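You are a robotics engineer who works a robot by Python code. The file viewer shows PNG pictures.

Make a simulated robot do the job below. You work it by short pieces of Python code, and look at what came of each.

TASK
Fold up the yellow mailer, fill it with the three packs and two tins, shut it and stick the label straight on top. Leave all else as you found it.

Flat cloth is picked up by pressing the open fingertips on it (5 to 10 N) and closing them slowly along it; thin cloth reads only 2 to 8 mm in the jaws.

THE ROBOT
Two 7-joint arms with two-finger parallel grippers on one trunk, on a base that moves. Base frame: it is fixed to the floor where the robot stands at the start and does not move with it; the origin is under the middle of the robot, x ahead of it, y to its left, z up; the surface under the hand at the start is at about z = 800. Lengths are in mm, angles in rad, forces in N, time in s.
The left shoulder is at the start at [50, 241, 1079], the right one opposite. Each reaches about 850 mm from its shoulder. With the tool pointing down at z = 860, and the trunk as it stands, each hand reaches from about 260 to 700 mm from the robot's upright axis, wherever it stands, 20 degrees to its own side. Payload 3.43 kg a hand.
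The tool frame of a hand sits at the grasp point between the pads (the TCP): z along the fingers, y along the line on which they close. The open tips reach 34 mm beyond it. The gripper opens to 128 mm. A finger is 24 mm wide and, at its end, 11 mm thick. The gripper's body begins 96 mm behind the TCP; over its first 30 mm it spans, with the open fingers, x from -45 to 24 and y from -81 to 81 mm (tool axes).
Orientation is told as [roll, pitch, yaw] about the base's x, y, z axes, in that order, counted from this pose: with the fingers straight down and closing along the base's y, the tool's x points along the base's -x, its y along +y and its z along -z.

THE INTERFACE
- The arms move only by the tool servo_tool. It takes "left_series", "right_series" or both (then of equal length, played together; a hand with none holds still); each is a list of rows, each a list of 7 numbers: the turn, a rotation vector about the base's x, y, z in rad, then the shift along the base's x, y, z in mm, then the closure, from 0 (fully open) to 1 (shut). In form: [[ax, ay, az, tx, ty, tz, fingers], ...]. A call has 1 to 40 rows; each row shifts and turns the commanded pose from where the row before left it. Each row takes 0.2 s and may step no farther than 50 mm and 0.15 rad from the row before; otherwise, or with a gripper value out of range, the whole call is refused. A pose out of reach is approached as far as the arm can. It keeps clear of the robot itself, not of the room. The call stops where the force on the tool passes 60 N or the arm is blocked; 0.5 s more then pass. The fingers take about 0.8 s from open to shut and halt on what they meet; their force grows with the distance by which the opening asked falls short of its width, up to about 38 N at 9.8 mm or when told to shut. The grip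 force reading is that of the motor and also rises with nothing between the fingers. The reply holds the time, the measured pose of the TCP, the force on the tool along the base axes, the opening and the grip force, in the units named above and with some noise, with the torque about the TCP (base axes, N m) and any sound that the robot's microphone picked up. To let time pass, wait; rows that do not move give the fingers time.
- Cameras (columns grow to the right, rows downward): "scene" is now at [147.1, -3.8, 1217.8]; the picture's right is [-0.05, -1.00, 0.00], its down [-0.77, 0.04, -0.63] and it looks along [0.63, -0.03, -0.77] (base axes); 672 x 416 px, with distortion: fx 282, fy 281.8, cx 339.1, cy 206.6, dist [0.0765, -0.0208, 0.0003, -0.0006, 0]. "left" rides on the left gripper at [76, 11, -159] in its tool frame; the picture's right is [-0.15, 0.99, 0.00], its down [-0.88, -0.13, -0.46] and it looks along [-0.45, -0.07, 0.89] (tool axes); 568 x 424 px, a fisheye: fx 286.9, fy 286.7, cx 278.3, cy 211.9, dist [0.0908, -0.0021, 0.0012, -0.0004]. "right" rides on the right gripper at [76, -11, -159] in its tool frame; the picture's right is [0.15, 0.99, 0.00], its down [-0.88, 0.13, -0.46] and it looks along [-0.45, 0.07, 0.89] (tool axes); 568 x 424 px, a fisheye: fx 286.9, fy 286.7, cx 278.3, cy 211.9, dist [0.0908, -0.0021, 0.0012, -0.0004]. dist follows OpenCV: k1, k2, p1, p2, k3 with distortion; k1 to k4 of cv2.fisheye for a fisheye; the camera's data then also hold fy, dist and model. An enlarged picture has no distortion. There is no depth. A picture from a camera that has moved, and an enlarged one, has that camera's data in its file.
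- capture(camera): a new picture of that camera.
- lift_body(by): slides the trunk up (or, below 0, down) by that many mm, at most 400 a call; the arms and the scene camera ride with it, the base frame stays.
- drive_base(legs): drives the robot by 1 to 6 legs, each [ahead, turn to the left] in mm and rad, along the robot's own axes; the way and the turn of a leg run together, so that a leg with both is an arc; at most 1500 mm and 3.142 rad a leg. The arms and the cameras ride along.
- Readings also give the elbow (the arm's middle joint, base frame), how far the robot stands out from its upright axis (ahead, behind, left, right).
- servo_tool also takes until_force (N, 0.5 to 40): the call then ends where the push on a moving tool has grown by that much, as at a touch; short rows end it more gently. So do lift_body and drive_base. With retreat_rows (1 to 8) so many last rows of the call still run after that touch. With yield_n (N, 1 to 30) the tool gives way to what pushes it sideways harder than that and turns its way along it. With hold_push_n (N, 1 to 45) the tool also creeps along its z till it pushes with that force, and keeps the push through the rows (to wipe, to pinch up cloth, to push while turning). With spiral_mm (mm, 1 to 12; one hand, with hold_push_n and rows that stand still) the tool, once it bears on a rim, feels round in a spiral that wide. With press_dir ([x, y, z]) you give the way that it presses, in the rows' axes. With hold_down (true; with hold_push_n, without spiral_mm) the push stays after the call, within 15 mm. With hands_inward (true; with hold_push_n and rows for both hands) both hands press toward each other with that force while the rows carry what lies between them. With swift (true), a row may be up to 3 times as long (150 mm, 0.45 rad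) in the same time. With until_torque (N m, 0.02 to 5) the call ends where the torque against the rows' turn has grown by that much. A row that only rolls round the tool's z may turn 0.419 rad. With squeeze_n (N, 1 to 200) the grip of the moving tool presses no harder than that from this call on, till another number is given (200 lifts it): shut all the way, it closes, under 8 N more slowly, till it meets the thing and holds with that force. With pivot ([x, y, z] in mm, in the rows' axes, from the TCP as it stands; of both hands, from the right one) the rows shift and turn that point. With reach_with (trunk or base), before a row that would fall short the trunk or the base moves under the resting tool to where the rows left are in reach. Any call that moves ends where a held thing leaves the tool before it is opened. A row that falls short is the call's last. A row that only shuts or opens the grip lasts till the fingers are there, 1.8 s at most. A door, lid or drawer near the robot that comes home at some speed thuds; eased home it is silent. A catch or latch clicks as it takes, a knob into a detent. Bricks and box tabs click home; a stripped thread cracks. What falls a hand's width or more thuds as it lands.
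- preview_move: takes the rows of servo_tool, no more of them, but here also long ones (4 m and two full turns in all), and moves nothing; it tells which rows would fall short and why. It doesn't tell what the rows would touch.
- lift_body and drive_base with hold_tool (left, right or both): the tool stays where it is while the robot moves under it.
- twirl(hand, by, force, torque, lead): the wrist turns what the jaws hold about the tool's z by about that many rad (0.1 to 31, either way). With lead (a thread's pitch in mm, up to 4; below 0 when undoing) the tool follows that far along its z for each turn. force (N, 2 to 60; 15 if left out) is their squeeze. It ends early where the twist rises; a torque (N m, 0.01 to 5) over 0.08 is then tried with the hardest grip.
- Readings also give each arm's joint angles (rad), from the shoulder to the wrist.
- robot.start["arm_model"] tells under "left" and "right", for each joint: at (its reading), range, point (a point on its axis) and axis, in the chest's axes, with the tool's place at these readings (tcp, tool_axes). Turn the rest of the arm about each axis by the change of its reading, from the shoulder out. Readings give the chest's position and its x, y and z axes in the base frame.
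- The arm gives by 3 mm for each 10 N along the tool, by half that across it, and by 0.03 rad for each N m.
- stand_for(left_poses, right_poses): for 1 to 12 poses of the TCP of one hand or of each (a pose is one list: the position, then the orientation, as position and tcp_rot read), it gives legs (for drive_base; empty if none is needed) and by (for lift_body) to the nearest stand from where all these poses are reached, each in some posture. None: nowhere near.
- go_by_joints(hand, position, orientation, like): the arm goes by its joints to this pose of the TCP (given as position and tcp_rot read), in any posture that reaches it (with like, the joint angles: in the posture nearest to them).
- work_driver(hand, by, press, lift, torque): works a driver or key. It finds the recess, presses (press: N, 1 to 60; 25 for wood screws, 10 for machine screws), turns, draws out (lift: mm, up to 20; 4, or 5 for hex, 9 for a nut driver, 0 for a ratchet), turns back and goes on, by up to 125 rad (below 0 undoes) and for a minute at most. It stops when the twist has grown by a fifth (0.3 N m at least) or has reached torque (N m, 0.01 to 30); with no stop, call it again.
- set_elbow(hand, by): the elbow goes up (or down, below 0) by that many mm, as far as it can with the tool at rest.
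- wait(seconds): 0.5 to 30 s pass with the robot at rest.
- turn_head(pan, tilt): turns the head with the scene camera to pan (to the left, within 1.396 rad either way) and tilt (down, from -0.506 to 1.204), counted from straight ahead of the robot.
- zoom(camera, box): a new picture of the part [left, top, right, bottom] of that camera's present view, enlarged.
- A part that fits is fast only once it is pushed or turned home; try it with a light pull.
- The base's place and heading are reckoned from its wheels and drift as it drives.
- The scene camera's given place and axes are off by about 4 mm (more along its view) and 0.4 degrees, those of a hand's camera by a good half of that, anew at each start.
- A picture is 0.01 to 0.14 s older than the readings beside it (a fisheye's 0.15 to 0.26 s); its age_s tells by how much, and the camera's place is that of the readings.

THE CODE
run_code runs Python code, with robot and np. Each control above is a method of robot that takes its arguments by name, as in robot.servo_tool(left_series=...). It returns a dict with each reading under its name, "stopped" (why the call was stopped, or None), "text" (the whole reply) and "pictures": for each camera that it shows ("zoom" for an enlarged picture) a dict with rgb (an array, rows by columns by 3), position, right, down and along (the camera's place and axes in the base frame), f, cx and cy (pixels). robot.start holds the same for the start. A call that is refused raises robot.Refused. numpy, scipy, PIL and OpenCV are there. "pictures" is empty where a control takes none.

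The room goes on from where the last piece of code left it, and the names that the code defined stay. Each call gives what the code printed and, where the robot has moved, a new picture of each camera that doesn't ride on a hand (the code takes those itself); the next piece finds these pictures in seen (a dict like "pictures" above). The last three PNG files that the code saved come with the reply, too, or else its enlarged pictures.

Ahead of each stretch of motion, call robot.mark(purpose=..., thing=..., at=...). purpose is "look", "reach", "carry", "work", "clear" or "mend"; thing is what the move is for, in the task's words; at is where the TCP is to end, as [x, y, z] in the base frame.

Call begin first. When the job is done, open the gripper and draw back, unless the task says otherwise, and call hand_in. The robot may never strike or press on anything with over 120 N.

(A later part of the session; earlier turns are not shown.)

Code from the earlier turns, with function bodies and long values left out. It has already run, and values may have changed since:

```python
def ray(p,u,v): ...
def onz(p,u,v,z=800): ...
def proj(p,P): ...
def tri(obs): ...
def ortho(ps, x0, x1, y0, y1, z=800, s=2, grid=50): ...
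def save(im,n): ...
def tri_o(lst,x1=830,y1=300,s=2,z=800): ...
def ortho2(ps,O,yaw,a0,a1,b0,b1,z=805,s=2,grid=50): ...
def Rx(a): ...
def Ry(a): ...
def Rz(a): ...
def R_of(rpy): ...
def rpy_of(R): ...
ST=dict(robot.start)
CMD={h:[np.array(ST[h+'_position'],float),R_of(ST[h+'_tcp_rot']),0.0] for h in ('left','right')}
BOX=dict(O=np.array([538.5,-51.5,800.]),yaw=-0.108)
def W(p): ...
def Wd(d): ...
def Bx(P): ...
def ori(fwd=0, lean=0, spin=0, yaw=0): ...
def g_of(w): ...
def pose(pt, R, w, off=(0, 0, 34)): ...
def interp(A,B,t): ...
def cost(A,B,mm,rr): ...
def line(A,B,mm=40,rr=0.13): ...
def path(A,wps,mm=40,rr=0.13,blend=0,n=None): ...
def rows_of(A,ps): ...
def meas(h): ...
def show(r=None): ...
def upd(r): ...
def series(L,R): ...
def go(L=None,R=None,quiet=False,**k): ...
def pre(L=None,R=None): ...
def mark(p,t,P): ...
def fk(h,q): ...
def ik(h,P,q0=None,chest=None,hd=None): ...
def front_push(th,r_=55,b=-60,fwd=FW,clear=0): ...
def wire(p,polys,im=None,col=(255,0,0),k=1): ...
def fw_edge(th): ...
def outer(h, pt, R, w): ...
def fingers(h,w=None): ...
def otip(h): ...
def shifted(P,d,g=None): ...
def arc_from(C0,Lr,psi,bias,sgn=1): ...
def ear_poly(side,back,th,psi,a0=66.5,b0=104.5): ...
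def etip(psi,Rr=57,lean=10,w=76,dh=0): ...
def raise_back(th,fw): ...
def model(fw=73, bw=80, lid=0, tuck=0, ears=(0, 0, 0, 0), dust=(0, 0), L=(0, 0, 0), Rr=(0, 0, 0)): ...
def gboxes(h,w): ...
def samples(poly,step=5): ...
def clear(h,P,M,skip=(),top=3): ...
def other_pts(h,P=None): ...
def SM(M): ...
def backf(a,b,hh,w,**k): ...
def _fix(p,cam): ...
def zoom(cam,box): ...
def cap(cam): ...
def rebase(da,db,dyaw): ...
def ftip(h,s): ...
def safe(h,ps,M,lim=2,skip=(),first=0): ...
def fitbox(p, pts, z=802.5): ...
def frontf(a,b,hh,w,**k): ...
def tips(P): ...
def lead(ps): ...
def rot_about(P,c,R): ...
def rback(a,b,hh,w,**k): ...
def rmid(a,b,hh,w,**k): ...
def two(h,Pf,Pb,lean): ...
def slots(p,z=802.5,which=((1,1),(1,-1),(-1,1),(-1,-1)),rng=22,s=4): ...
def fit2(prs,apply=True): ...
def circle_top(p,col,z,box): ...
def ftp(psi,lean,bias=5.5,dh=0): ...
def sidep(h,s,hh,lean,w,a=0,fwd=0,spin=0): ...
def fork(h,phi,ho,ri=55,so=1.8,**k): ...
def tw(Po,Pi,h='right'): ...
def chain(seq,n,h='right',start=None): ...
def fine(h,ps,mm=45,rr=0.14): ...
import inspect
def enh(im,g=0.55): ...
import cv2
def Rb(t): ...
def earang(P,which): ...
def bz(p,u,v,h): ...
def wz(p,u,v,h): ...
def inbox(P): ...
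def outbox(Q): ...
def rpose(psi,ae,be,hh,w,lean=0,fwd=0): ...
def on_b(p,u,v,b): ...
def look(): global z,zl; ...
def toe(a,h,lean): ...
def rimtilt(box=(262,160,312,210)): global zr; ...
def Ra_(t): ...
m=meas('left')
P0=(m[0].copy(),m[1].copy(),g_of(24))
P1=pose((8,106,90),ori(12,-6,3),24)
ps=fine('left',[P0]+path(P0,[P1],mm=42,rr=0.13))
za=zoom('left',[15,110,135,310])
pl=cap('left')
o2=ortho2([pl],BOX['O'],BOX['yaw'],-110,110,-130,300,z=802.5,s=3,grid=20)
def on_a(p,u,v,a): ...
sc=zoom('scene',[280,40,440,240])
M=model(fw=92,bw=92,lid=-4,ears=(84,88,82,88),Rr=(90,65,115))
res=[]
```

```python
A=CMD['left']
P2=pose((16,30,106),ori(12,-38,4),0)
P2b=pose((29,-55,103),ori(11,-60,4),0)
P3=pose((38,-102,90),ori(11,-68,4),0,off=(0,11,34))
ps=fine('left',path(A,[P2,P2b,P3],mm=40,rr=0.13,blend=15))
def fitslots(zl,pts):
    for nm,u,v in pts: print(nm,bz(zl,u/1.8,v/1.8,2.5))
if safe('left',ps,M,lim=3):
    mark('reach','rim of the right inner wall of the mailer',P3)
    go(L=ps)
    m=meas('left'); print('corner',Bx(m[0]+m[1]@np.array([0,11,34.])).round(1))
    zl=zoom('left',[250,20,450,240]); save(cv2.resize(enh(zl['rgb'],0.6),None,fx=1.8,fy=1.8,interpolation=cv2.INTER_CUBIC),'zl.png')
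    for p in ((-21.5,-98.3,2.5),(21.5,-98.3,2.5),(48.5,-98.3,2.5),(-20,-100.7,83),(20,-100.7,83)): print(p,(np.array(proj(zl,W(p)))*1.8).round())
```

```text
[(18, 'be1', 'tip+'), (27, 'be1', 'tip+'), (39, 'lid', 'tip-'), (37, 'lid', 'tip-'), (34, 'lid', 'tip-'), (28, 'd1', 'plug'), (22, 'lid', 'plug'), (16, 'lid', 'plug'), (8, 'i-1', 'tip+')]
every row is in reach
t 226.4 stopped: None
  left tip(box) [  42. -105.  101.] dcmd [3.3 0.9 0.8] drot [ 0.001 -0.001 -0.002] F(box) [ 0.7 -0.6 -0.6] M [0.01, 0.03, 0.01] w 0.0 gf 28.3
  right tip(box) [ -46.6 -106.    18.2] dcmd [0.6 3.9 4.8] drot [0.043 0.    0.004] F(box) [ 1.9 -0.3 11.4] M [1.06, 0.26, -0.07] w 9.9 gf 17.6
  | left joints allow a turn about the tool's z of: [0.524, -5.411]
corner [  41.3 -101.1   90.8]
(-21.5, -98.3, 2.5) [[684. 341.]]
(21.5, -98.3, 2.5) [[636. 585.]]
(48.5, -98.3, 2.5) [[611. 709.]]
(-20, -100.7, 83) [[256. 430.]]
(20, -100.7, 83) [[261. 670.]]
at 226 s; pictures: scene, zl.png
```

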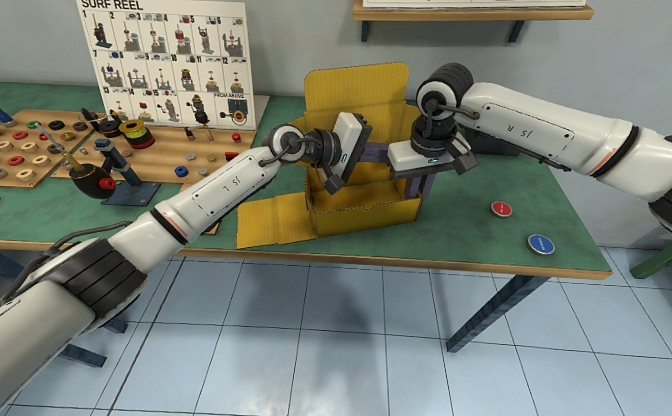

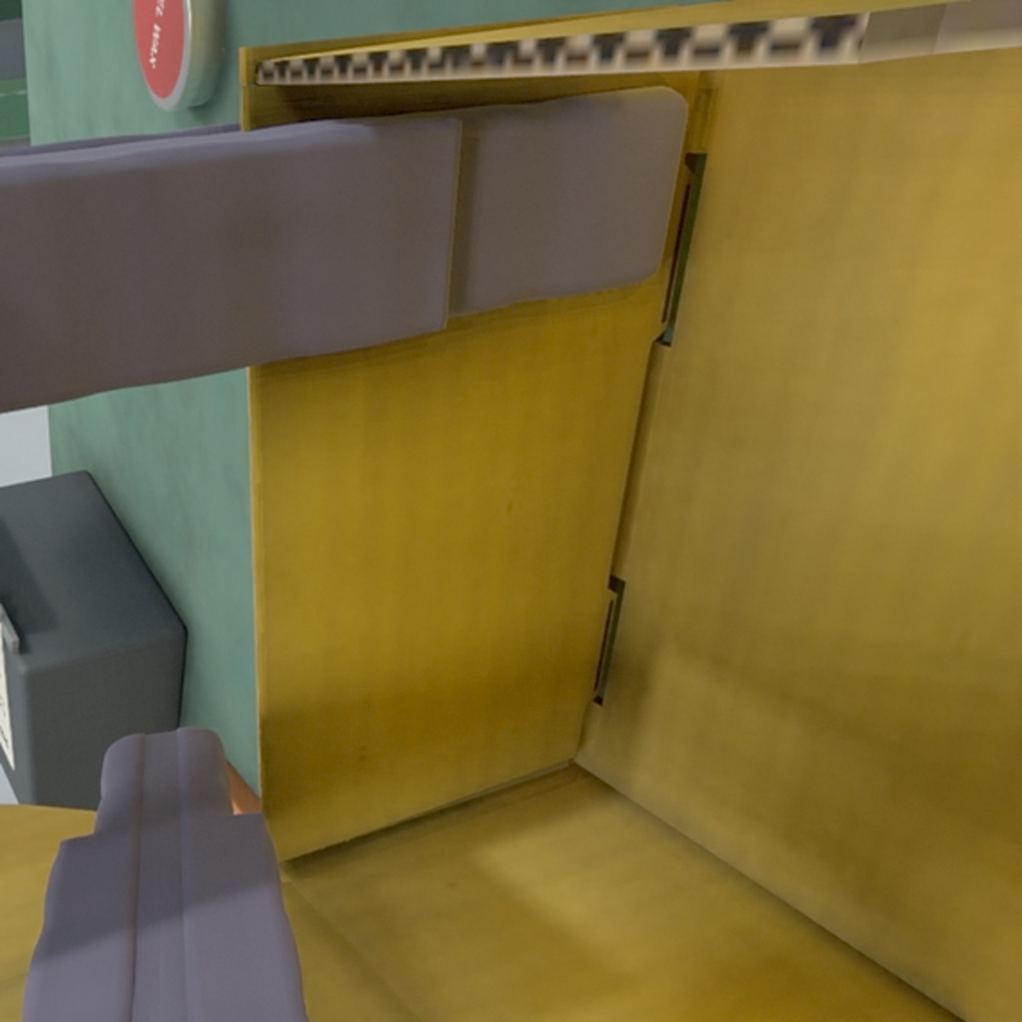

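```python
T=shifted(CMD['left'],(-2,-2.7,-4))
ps=[T,shifted(T,(0,0,-4))]+[shifted(T,(0,b,-d)) for b,d in ((0.5,9),(1.5,14),(2.5,19),(3.5,24),(4.5,29))]
mark('work','rim of the right inner wall of the mailer',shifted(T,(0,0,-7)))
go(L=ps,until_force=40)
m=meas('left'); print('corner',Bx(m[0]+m[1]@np.array([0,11,34.])).round(1))
zl=zoom('left',[250,20,450,240]); save(cv2.resize(enh(zl['rgb'],0.6),None,fx=1.8,fy=1.8,interpolation=cv2.INTER_CUBIC),'zl.png')
J=rimtilt((262,175,312,225))
```

```text
t 228.2 stopped: None
  left tip(box) [  37.4 -108.3   91.1] dcmd [ 0.4 -3.6 22.3] drot [-0.042 -0.027 -0.002] F(box) [-3.   3.1 27.4] M [-0.67, -0.35, -0.05] w 0.0 gf 27.6
  right tip(box) [ -46.7 -106.1   18. ] dcmd [0.5 3.9 4.6] drot [0.039 0.001 0.003] F(box) [ 5.4 -1.3  8.9] M [1.03, 0.29, -0.08] w 10.0 gf 18.5
  | left joints allow a turn about the tool's z of: [0.524, -5.411]
corner [  36.8 -104.8   80.6]
[[23.2 -0.8]
 [ 3.6 10.4]]
at 228 s; pictures: scene, zl.png, zr.png
```

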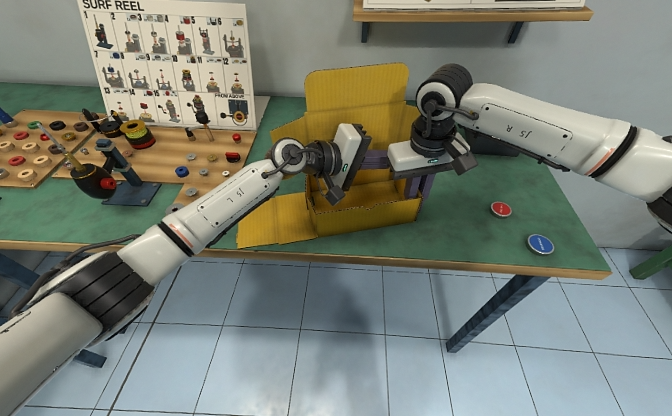

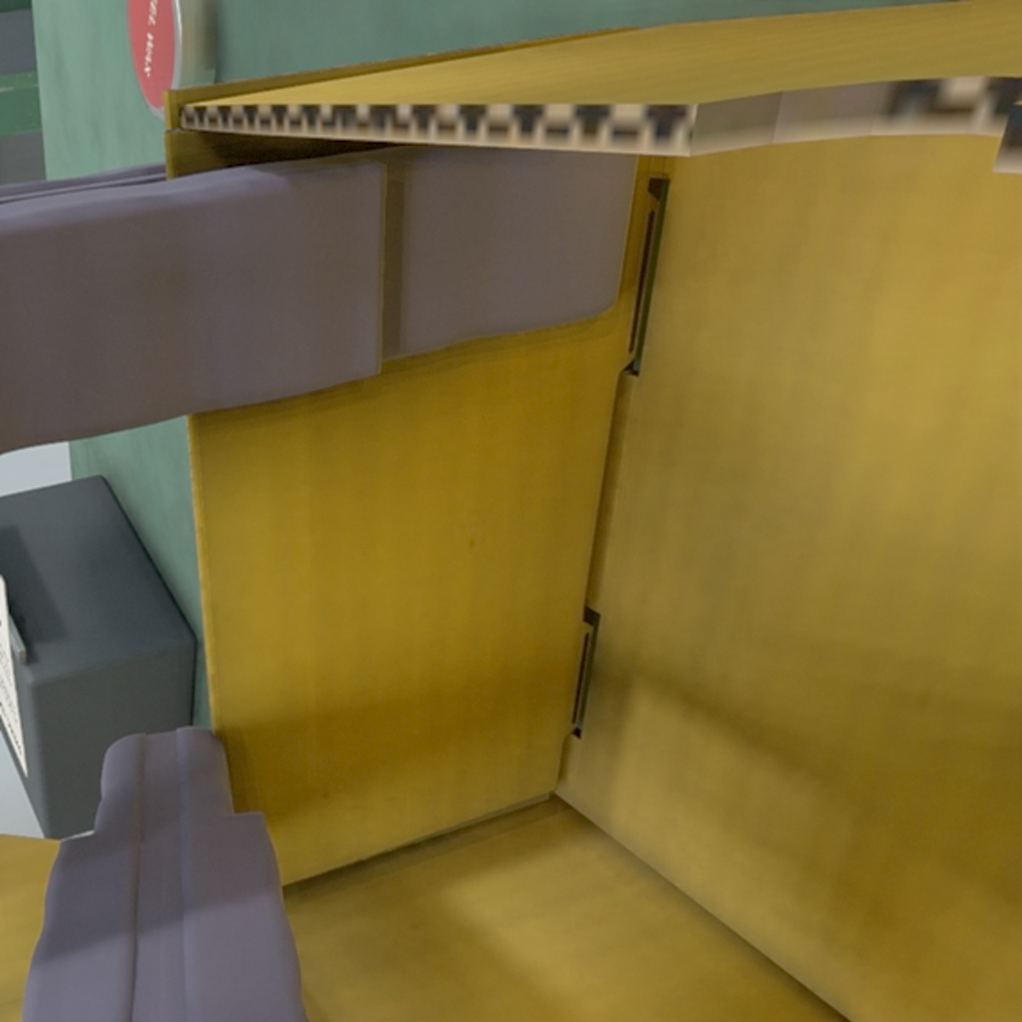

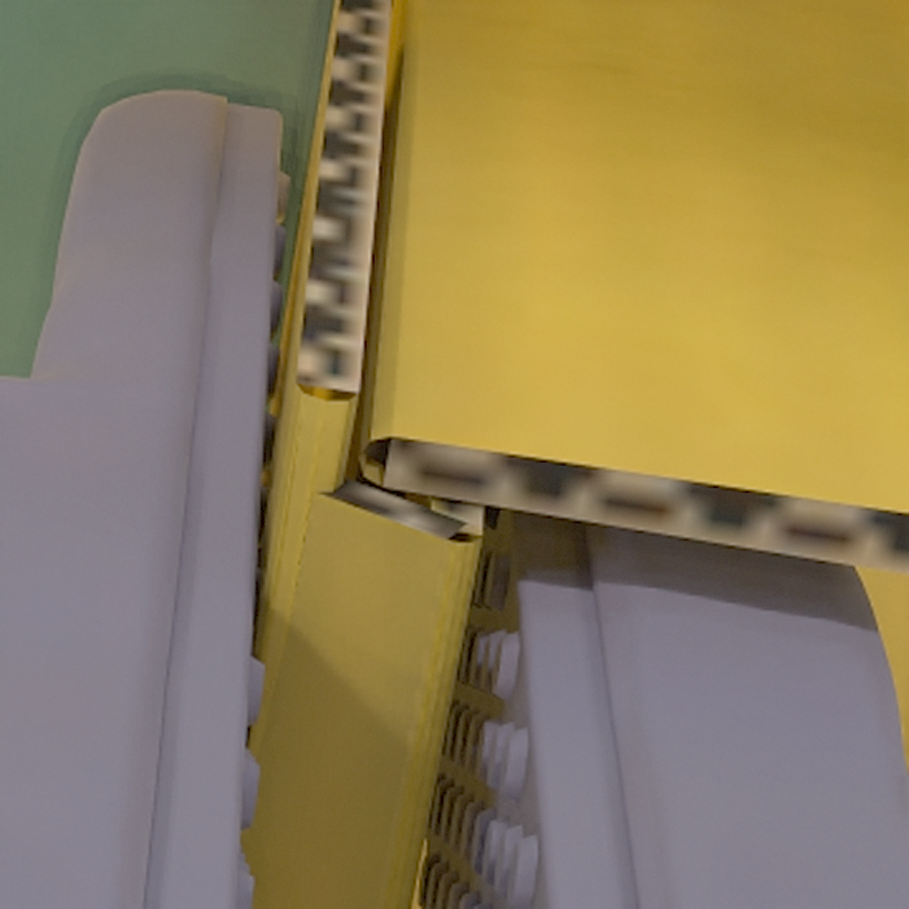

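```python
from scipy.spatial.transform import Rotation as Rot
def press(d,db,rv,n=4,uf=25):
    A=CMD['left']; c=A[0]+A[1]@np.array([0,11,30.])
    ps=[]
    for i in range(1,n+1):
        t=i/n; Rw=Rot.from_rotvec(Wd(np.array(rv)*t)).as_matrix()
        ps.append(shifted(rot_about(A,c,Rw),(0,db*t,-d*t)))
    go(L=ps,until_force=uf)
    m=meas('left'); print('corner',Bx(m[0]+m[1]@np.array([0,11,34.])).round(1),clear('left',m,M,top=3,skip=('i-1','o-1','be-1')))
press(13,4,(0.05,0.03,0),uf=24)
zl=zoom('left',[250,20,450,240]); save(cv2.resize(enh(zl['rgb'],0.6),None,fx=1.8,fy=1.8,interpolation=cv2.INTER_CUBIC),'zl.png')
J=rimtilt((262,175,312,225))
```

```text
t 229.4 stopped: None
  left tip(box) [  38.2 -107.8   88.2] dcmd [ 0.7 -6.3 31.9] drot [-0.069 -0.042  0.001] F(box) [-2.5 -0.4 39.1] M [-1.01, -0.45, -0.13] w 0.0 gf 27.9
  right tip(box) [ -45.3 -106.5   15.4] dcmd [1.7 3.4 2. ] drot [ 0.042 -0.006  0.001] F(box) [ 7.8 -1.3  4.9] M [1.08, 0.18, -0.04] w 10.1 gf 18.5
  | left joints allow a turn about the tool's z of: [0.524, -5.411]
  | heard: click, click
corner [  37.5 -104.1   77.8] [(4, 'be1', 'hous'), (8, 'lid', 'plug'), (9, 'fe1', 'hous')]
[[23.4 -0.8]
 [ 3.5 10.9]]
at 229 s; pictures: scene, zl.png, zr.png
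```

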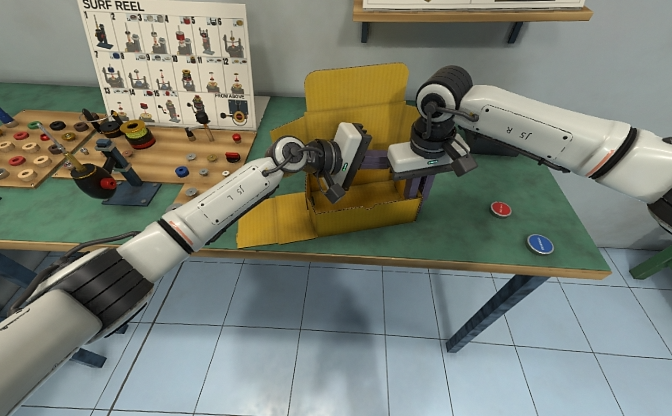

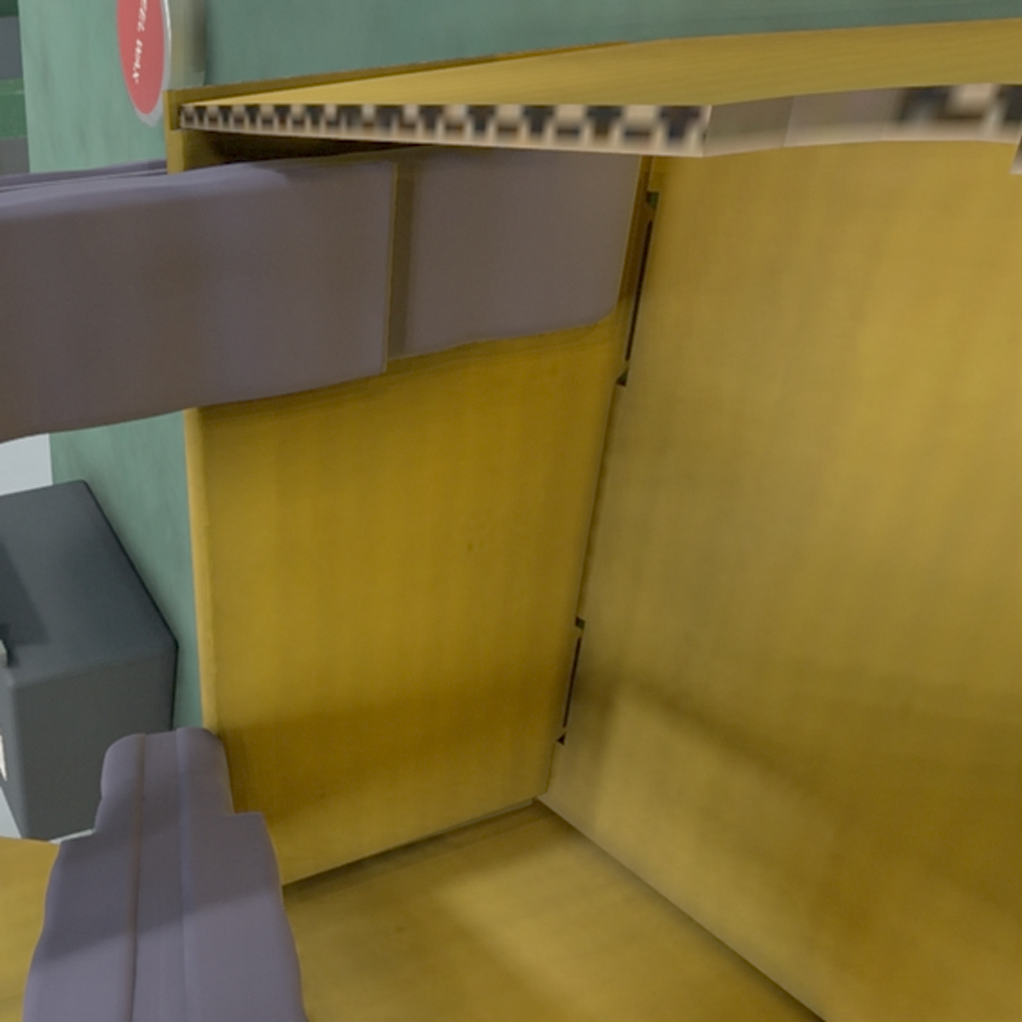

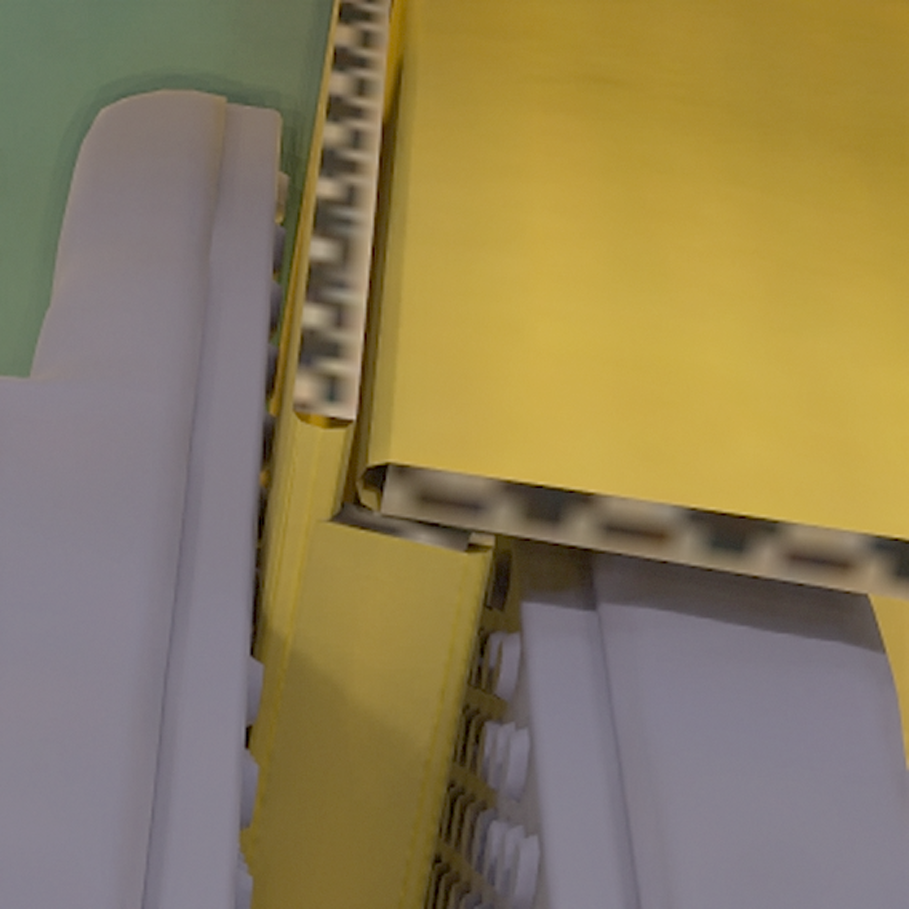

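```python
press(5,1,(0.025,0.01,0),n=2,uf=12)
J=rimtilt((262,175,312,225))
zt=zoom('left',[355,140,425,200]); save(cv2.resize(enh(zt['rgb'],0.55),None,fx=1.6,fy=1.6,interpolation=cv2.INTER_CUBIC),'zt.png')
```

```text
t 230.1 stopped: None
  left tip(box) [  38.2 -108.    87.1] dcmd [ 0.7 -7.  35.8] drot [-0.079 -0.044  0.001] F(box) [-3.3 -0.8 46.5] M [-1.2, -0.47, -0.08] w 0.0 gf 27.8
  right tip(box) [ -45.5 -107.    14.4] dcmd [1.3 3.1 1. ] drot [ 0.041 -0.01   0.002] F(box) [ 8.7 -0.8  0.7] M [1.08, 0.05, -0.07] w 10.4 gf 19.0
  | left joints allow a turn about the tool's z of: [0.524, -5.411]
corner [  37.4 -104.1   76.9] [(6, 'be1', 'hous'), (8, 'lid', 'plug'), (10, 'other', 'rail')]
[[23.6 -0.9]
 [ 3.6 11.1]]
at 230 s; pictures: scene, zr.png, zt.png
```

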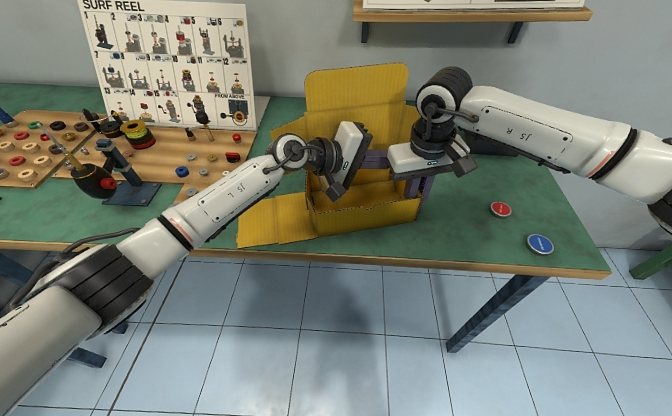

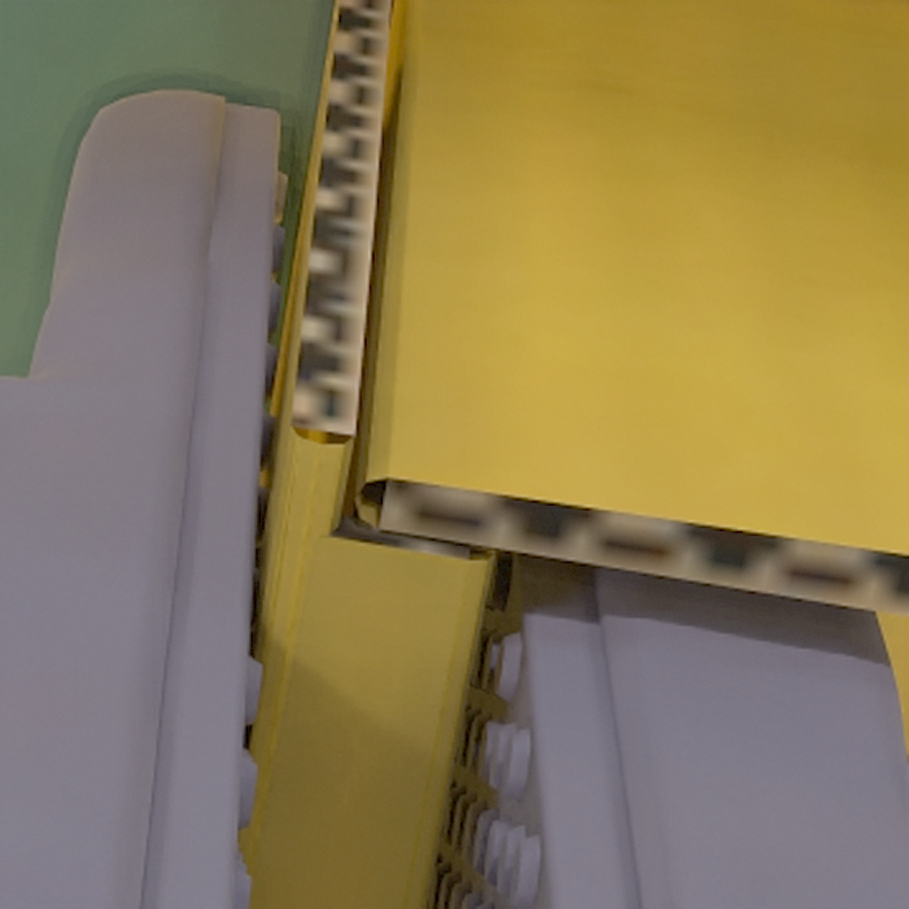

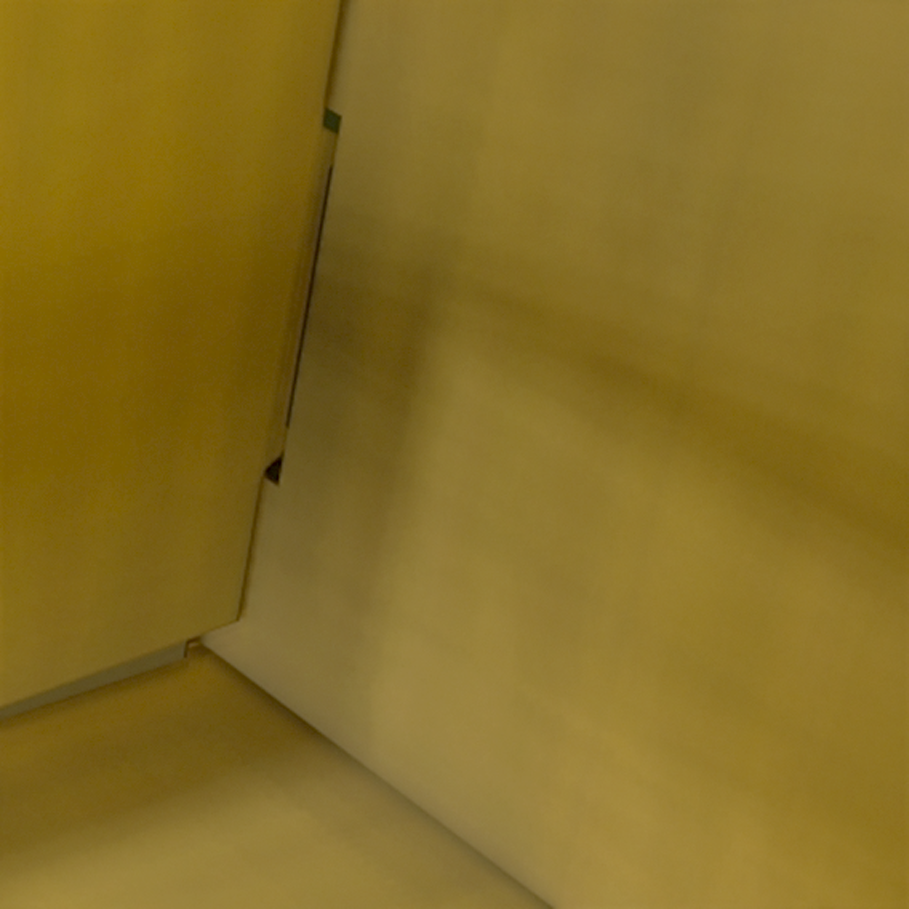

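```python
save(cv2.resize(pl['rgb'][0:330,330:568],None,fx=4,fy=4,interpolation=cv2.INTER_CUBIC),'l.png')
sc=zoom('scene',[40,70,280,260]); save(cv2.resize(sc['rgb'],None,fx=2,fy=2,interpolation=cv2.INTER_CUBIC),'z.png')
o2=ortho2([pl],BOX['O'],BOX['yaw'],-120,260,200,620,z=810,s=2.5,grid=40); save(o2,'o2.png')
print(BOX)
for P in (sidep('left',132,43,26,128),sidep('left',3,67.2,76,128),fork('left',94,61),fork('left',170,29)):
    print(tips(P),(Rz(-BOX['yaw'])@P[1])[:,2].round(2))
```

```text
{'O': array([554.73254167, -68.69395489, 800.        ]), 'yaw': np.float64(0.1376997549898107)}
[[0.0, 123.0, 99.0], [0.0, 238.0, 43.0]] [-0.   -0.44 -0.9 ]
[[0.0, 79.0, 191.0], [0.0, 110.0, 67.0]] [ 0.   -0.97 -0.24]
[[0.0, 48.0, 82.0], [0.0, 108.0, 61.0]] [ 0.   -0.32 -0.95]
[[0.0, 90.0, 27.0], [0.0, 108.0, 29.0]] [-0.    0.11 -0.99]
at 230 s; pictures: l.png, z.png, o2.png
```

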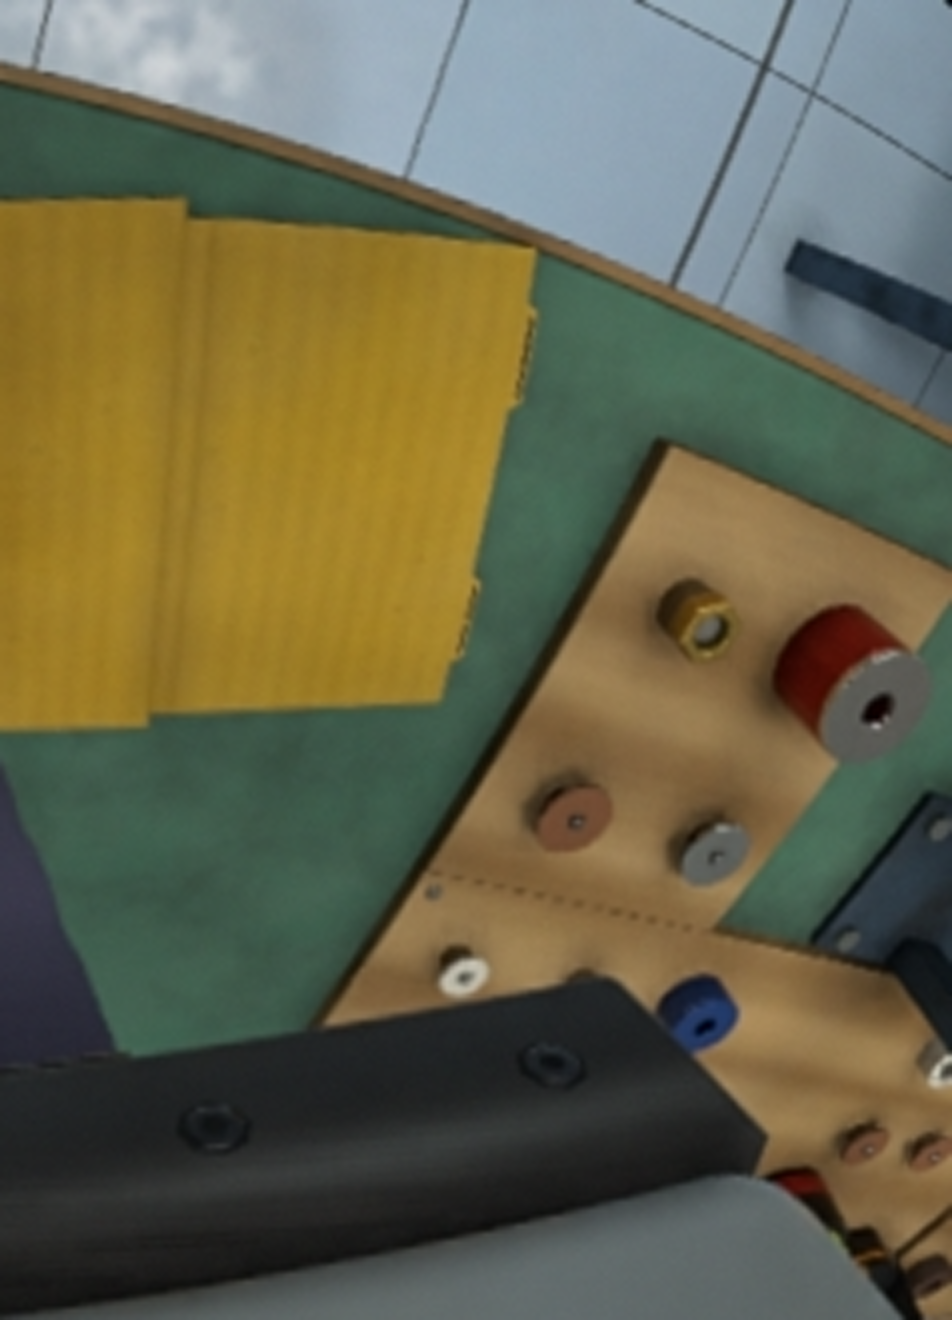

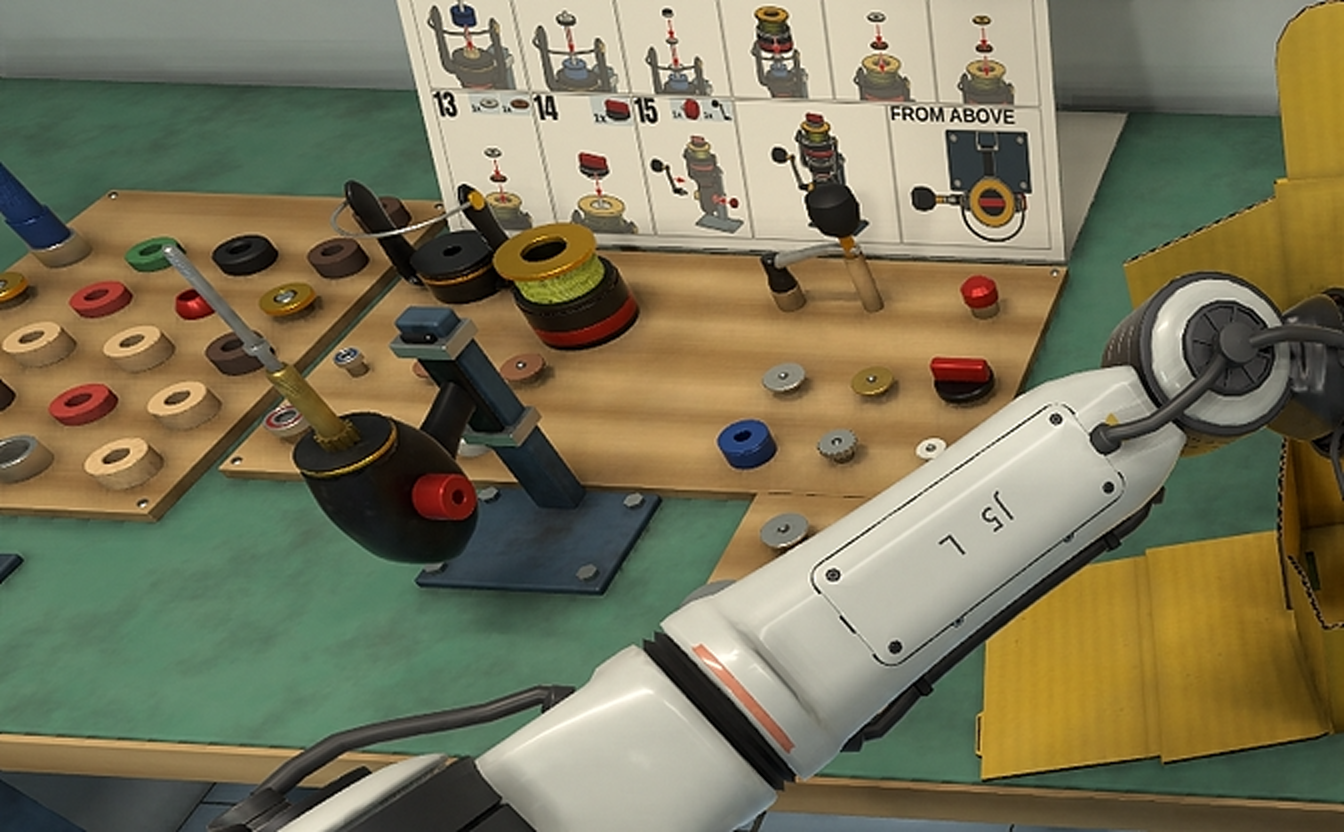

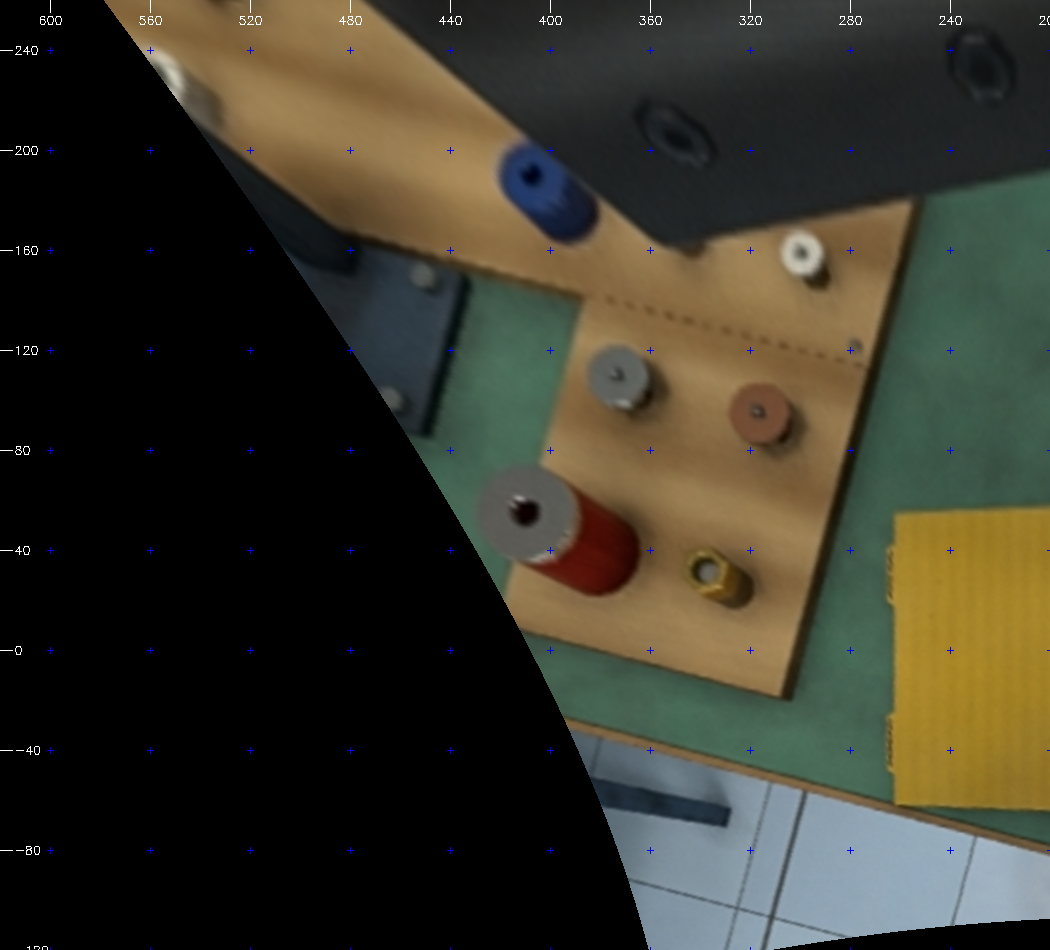

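```python
print('post foot',bz(sc,557/2,495/2,6),'plate corners',bz(sc,418/2,578/2,6),bz(sc,603/2,590/2,6),bz(sc,660/2,497/2,6))
for nm,u,v in (('post top',428,322),('red knob',458,497),('body',390,490),('shaft top',170,248)):
    print(nm,[bz(sc,u/2,v/2,h).tolist() for h in (70,100,130,170,220)])
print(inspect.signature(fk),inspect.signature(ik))
am=robot.start['arm_model']['left']; print(am.keys() if isinstance(am,dict) else type(am))
print(am)
```

```text
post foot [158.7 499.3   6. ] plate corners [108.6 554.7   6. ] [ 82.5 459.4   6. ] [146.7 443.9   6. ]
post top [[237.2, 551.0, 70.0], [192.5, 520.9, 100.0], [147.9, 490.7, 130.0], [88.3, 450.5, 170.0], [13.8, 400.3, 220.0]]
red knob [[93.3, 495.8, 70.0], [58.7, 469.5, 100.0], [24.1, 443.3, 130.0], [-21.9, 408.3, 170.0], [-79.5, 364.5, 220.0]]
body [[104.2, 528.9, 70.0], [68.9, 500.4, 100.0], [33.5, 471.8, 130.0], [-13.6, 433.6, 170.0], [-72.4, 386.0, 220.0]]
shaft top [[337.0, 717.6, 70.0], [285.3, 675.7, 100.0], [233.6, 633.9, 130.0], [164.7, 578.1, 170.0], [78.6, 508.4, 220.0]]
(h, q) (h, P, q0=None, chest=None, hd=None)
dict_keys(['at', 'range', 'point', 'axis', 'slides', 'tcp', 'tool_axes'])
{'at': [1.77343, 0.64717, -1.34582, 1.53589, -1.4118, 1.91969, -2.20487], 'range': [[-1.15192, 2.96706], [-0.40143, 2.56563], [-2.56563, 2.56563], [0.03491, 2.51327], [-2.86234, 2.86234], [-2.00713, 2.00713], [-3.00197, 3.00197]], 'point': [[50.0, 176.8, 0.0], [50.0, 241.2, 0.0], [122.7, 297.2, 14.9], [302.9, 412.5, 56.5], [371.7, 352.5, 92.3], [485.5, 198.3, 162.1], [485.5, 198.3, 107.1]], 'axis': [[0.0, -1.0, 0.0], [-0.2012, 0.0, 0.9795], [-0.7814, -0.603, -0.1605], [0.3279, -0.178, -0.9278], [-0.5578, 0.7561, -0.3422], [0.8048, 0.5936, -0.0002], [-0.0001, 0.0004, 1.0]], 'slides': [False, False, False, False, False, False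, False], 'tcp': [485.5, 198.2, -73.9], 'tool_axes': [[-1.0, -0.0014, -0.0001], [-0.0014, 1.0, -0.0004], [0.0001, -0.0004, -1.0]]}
at 230 s; pictures: none, as the robot has not moved
```

```python
import inspect
ps_=cap('scene'); pl_=cap('left'); pr_=cap('right')
from PIL import Image
z=zoom('scene',[230,120,450,290])
save(ps_['rgb'],'s.png'); save(z['rgb'],'z.png'); save(np.hstack([pl_['rgb'],pr_['rgb']]),'h.png')
```

```text
at 230 s; pictures: s.png, z.png, h.png
```

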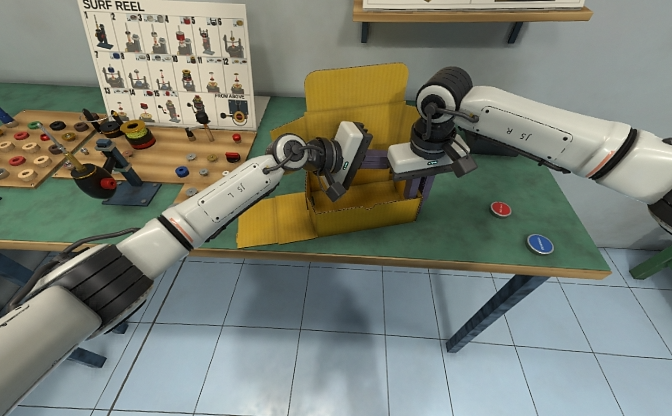

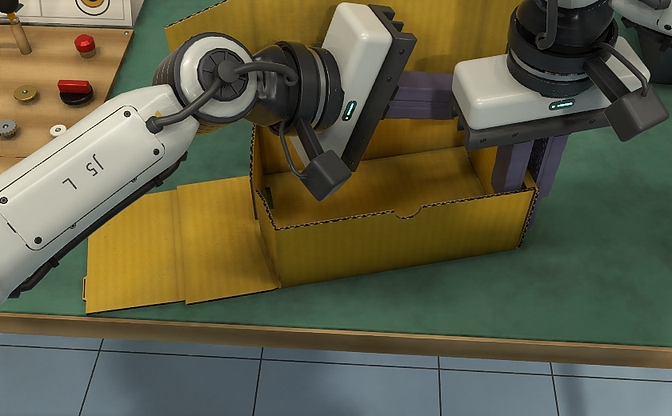

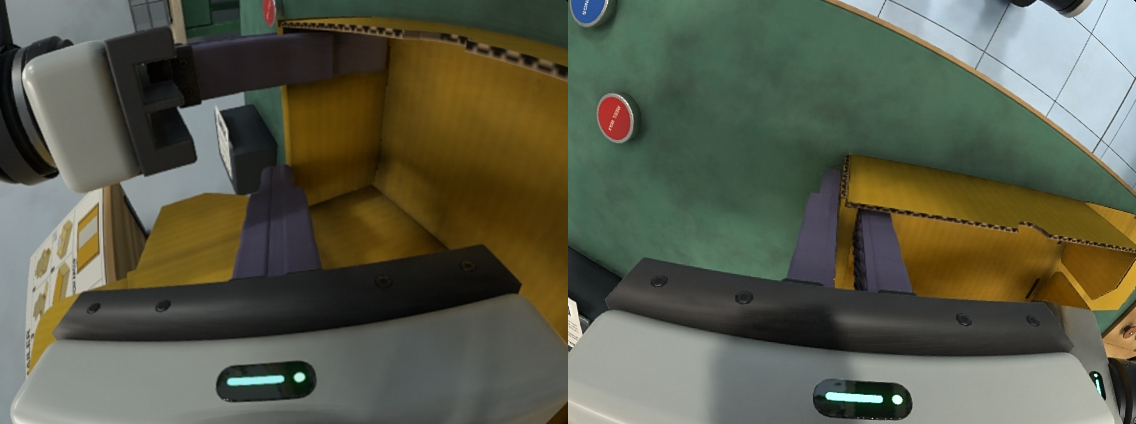

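```python
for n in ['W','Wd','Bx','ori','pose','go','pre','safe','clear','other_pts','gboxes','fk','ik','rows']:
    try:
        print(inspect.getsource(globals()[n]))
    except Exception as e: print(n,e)
print(list(M.keys()))
show()
print(ST['text'])
```

```text
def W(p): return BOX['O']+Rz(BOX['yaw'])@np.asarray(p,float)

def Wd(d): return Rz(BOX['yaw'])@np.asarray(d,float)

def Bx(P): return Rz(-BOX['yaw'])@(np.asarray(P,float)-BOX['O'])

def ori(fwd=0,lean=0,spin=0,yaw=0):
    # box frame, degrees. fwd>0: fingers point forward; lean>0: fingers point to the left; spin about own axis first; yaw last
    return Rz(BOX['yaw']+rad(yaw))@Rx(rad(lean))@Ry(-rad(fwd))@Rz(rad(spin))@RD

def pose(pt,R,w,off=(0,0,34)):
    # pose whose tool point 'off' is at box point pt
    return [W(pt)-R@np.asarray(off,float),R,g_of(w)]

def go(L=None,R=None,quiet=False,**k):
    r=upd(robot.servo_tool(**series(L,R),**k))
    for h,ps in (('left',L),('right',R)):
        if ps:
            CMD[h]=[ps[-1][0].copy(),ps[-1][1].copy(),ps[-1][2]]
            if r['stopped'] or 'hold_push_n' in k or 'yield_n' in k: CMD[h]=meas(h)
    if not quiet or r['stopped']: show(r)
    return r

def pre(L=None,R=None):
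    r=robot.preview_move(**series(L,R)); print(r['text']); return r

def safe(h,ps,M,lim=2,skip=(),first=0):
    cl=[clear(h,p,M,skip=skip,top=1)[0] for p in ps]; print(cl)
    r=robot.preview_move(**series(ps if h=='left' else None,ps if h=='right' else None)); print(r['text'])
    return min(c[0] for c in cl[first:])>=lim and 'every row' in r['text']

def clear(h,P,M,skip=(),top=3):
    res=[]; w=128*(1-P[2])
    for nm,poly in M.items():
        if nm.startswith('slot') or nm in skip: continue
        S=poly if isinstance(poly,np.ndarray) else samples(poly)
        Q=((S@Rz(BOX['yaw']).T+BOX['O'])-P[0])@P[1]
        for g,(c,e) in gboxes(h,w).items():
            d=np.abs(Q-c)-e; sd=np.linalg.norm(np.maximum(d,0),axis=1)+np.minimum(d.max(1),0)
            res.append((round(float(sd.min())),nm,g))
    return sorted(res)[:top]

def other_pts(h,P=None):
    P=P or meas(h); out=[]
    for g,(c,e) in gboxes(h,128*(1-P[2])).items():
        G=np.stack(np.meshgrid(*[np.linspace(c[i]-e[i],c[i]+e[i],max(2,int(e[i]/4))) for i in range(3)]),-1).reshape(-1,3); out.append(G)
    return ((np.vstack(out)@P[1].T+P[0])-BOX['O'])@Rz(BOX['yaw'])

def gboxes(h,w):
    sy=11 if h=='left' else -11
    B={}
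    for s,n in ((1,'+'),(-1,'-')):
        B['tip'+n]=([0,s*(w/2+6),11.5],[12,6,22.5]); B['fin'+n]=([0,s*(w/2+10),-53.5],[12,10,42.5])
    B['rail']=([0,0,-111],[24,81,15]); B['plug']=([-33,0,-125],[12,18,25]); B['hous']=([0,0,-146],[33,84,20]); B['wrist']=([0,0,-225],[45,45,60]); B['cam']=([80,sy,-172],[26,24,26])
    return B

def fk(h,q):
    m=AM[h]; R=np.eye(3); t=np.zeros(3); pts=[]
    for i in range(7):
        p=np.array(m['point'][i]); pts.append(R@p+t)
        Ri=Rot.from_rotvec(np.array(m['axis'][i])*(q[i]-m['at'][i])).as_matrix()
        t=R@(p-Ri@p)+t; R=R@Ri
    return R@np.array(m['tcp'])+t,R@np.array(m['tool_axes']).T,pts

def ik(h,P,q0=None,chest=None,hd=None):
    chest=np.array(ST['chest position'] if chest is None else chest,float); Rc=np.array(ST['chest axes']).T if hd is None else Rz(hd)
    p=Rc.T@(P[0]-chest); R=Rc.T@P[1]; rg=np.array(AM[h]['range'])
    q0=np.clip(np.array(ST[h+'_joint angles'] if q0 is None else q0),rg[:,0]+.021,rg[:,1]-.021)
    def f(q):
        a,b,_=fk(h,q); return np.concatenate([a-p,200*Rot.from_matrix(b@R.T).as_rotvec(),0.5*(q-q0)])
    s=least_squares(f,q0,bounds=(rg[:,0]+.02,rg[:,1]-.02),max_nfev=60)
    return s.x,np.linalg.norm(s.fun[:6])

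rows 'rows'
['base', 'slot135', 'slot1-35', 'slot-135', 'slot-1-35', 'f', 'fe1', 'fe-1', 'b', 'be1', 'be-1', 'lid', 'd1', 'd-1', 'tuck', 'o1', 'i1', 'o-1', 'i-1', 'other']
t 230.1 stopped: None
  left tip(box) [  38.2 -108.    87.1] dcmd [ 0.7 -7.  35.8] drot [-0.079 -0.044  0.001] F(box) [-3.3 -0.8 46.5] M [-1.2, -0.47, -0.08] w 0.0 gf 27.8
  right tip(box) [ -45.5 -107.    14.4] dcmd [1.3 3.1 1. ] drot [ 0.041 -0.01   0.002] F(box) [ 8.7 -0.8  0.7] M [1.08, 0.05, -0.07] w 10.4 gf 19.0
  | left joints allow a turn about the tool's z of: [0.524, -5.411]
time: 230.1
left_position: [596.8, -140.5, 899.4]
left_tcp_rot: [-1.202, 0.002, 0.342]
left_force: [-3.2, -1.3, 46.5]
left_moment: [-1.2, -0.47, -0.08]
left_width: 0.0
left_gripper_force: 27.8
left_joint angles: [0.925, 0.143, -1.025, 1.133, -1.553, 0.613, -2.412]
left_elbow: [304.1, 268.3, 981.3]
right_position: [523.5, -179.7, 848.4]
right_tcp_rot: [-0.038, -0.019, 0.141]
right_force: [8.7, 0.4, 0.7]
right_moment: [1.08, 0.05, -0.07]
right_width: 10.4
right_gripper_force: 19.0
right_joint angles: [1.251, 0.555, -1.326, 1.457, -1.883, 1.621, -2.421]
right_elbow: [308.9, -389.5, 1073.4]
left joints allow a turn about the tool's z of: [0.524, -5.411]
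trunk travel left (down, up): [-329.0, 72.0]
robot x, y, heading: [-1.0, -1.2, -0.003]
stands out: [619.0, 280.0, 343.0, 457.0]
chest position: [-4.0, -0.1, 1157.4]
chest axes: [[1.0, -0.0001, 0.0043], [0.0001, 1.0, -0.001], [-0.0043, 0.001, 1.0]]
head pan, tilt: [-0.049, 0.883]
at 230 s; pictures: none, as the robot has not moved
```

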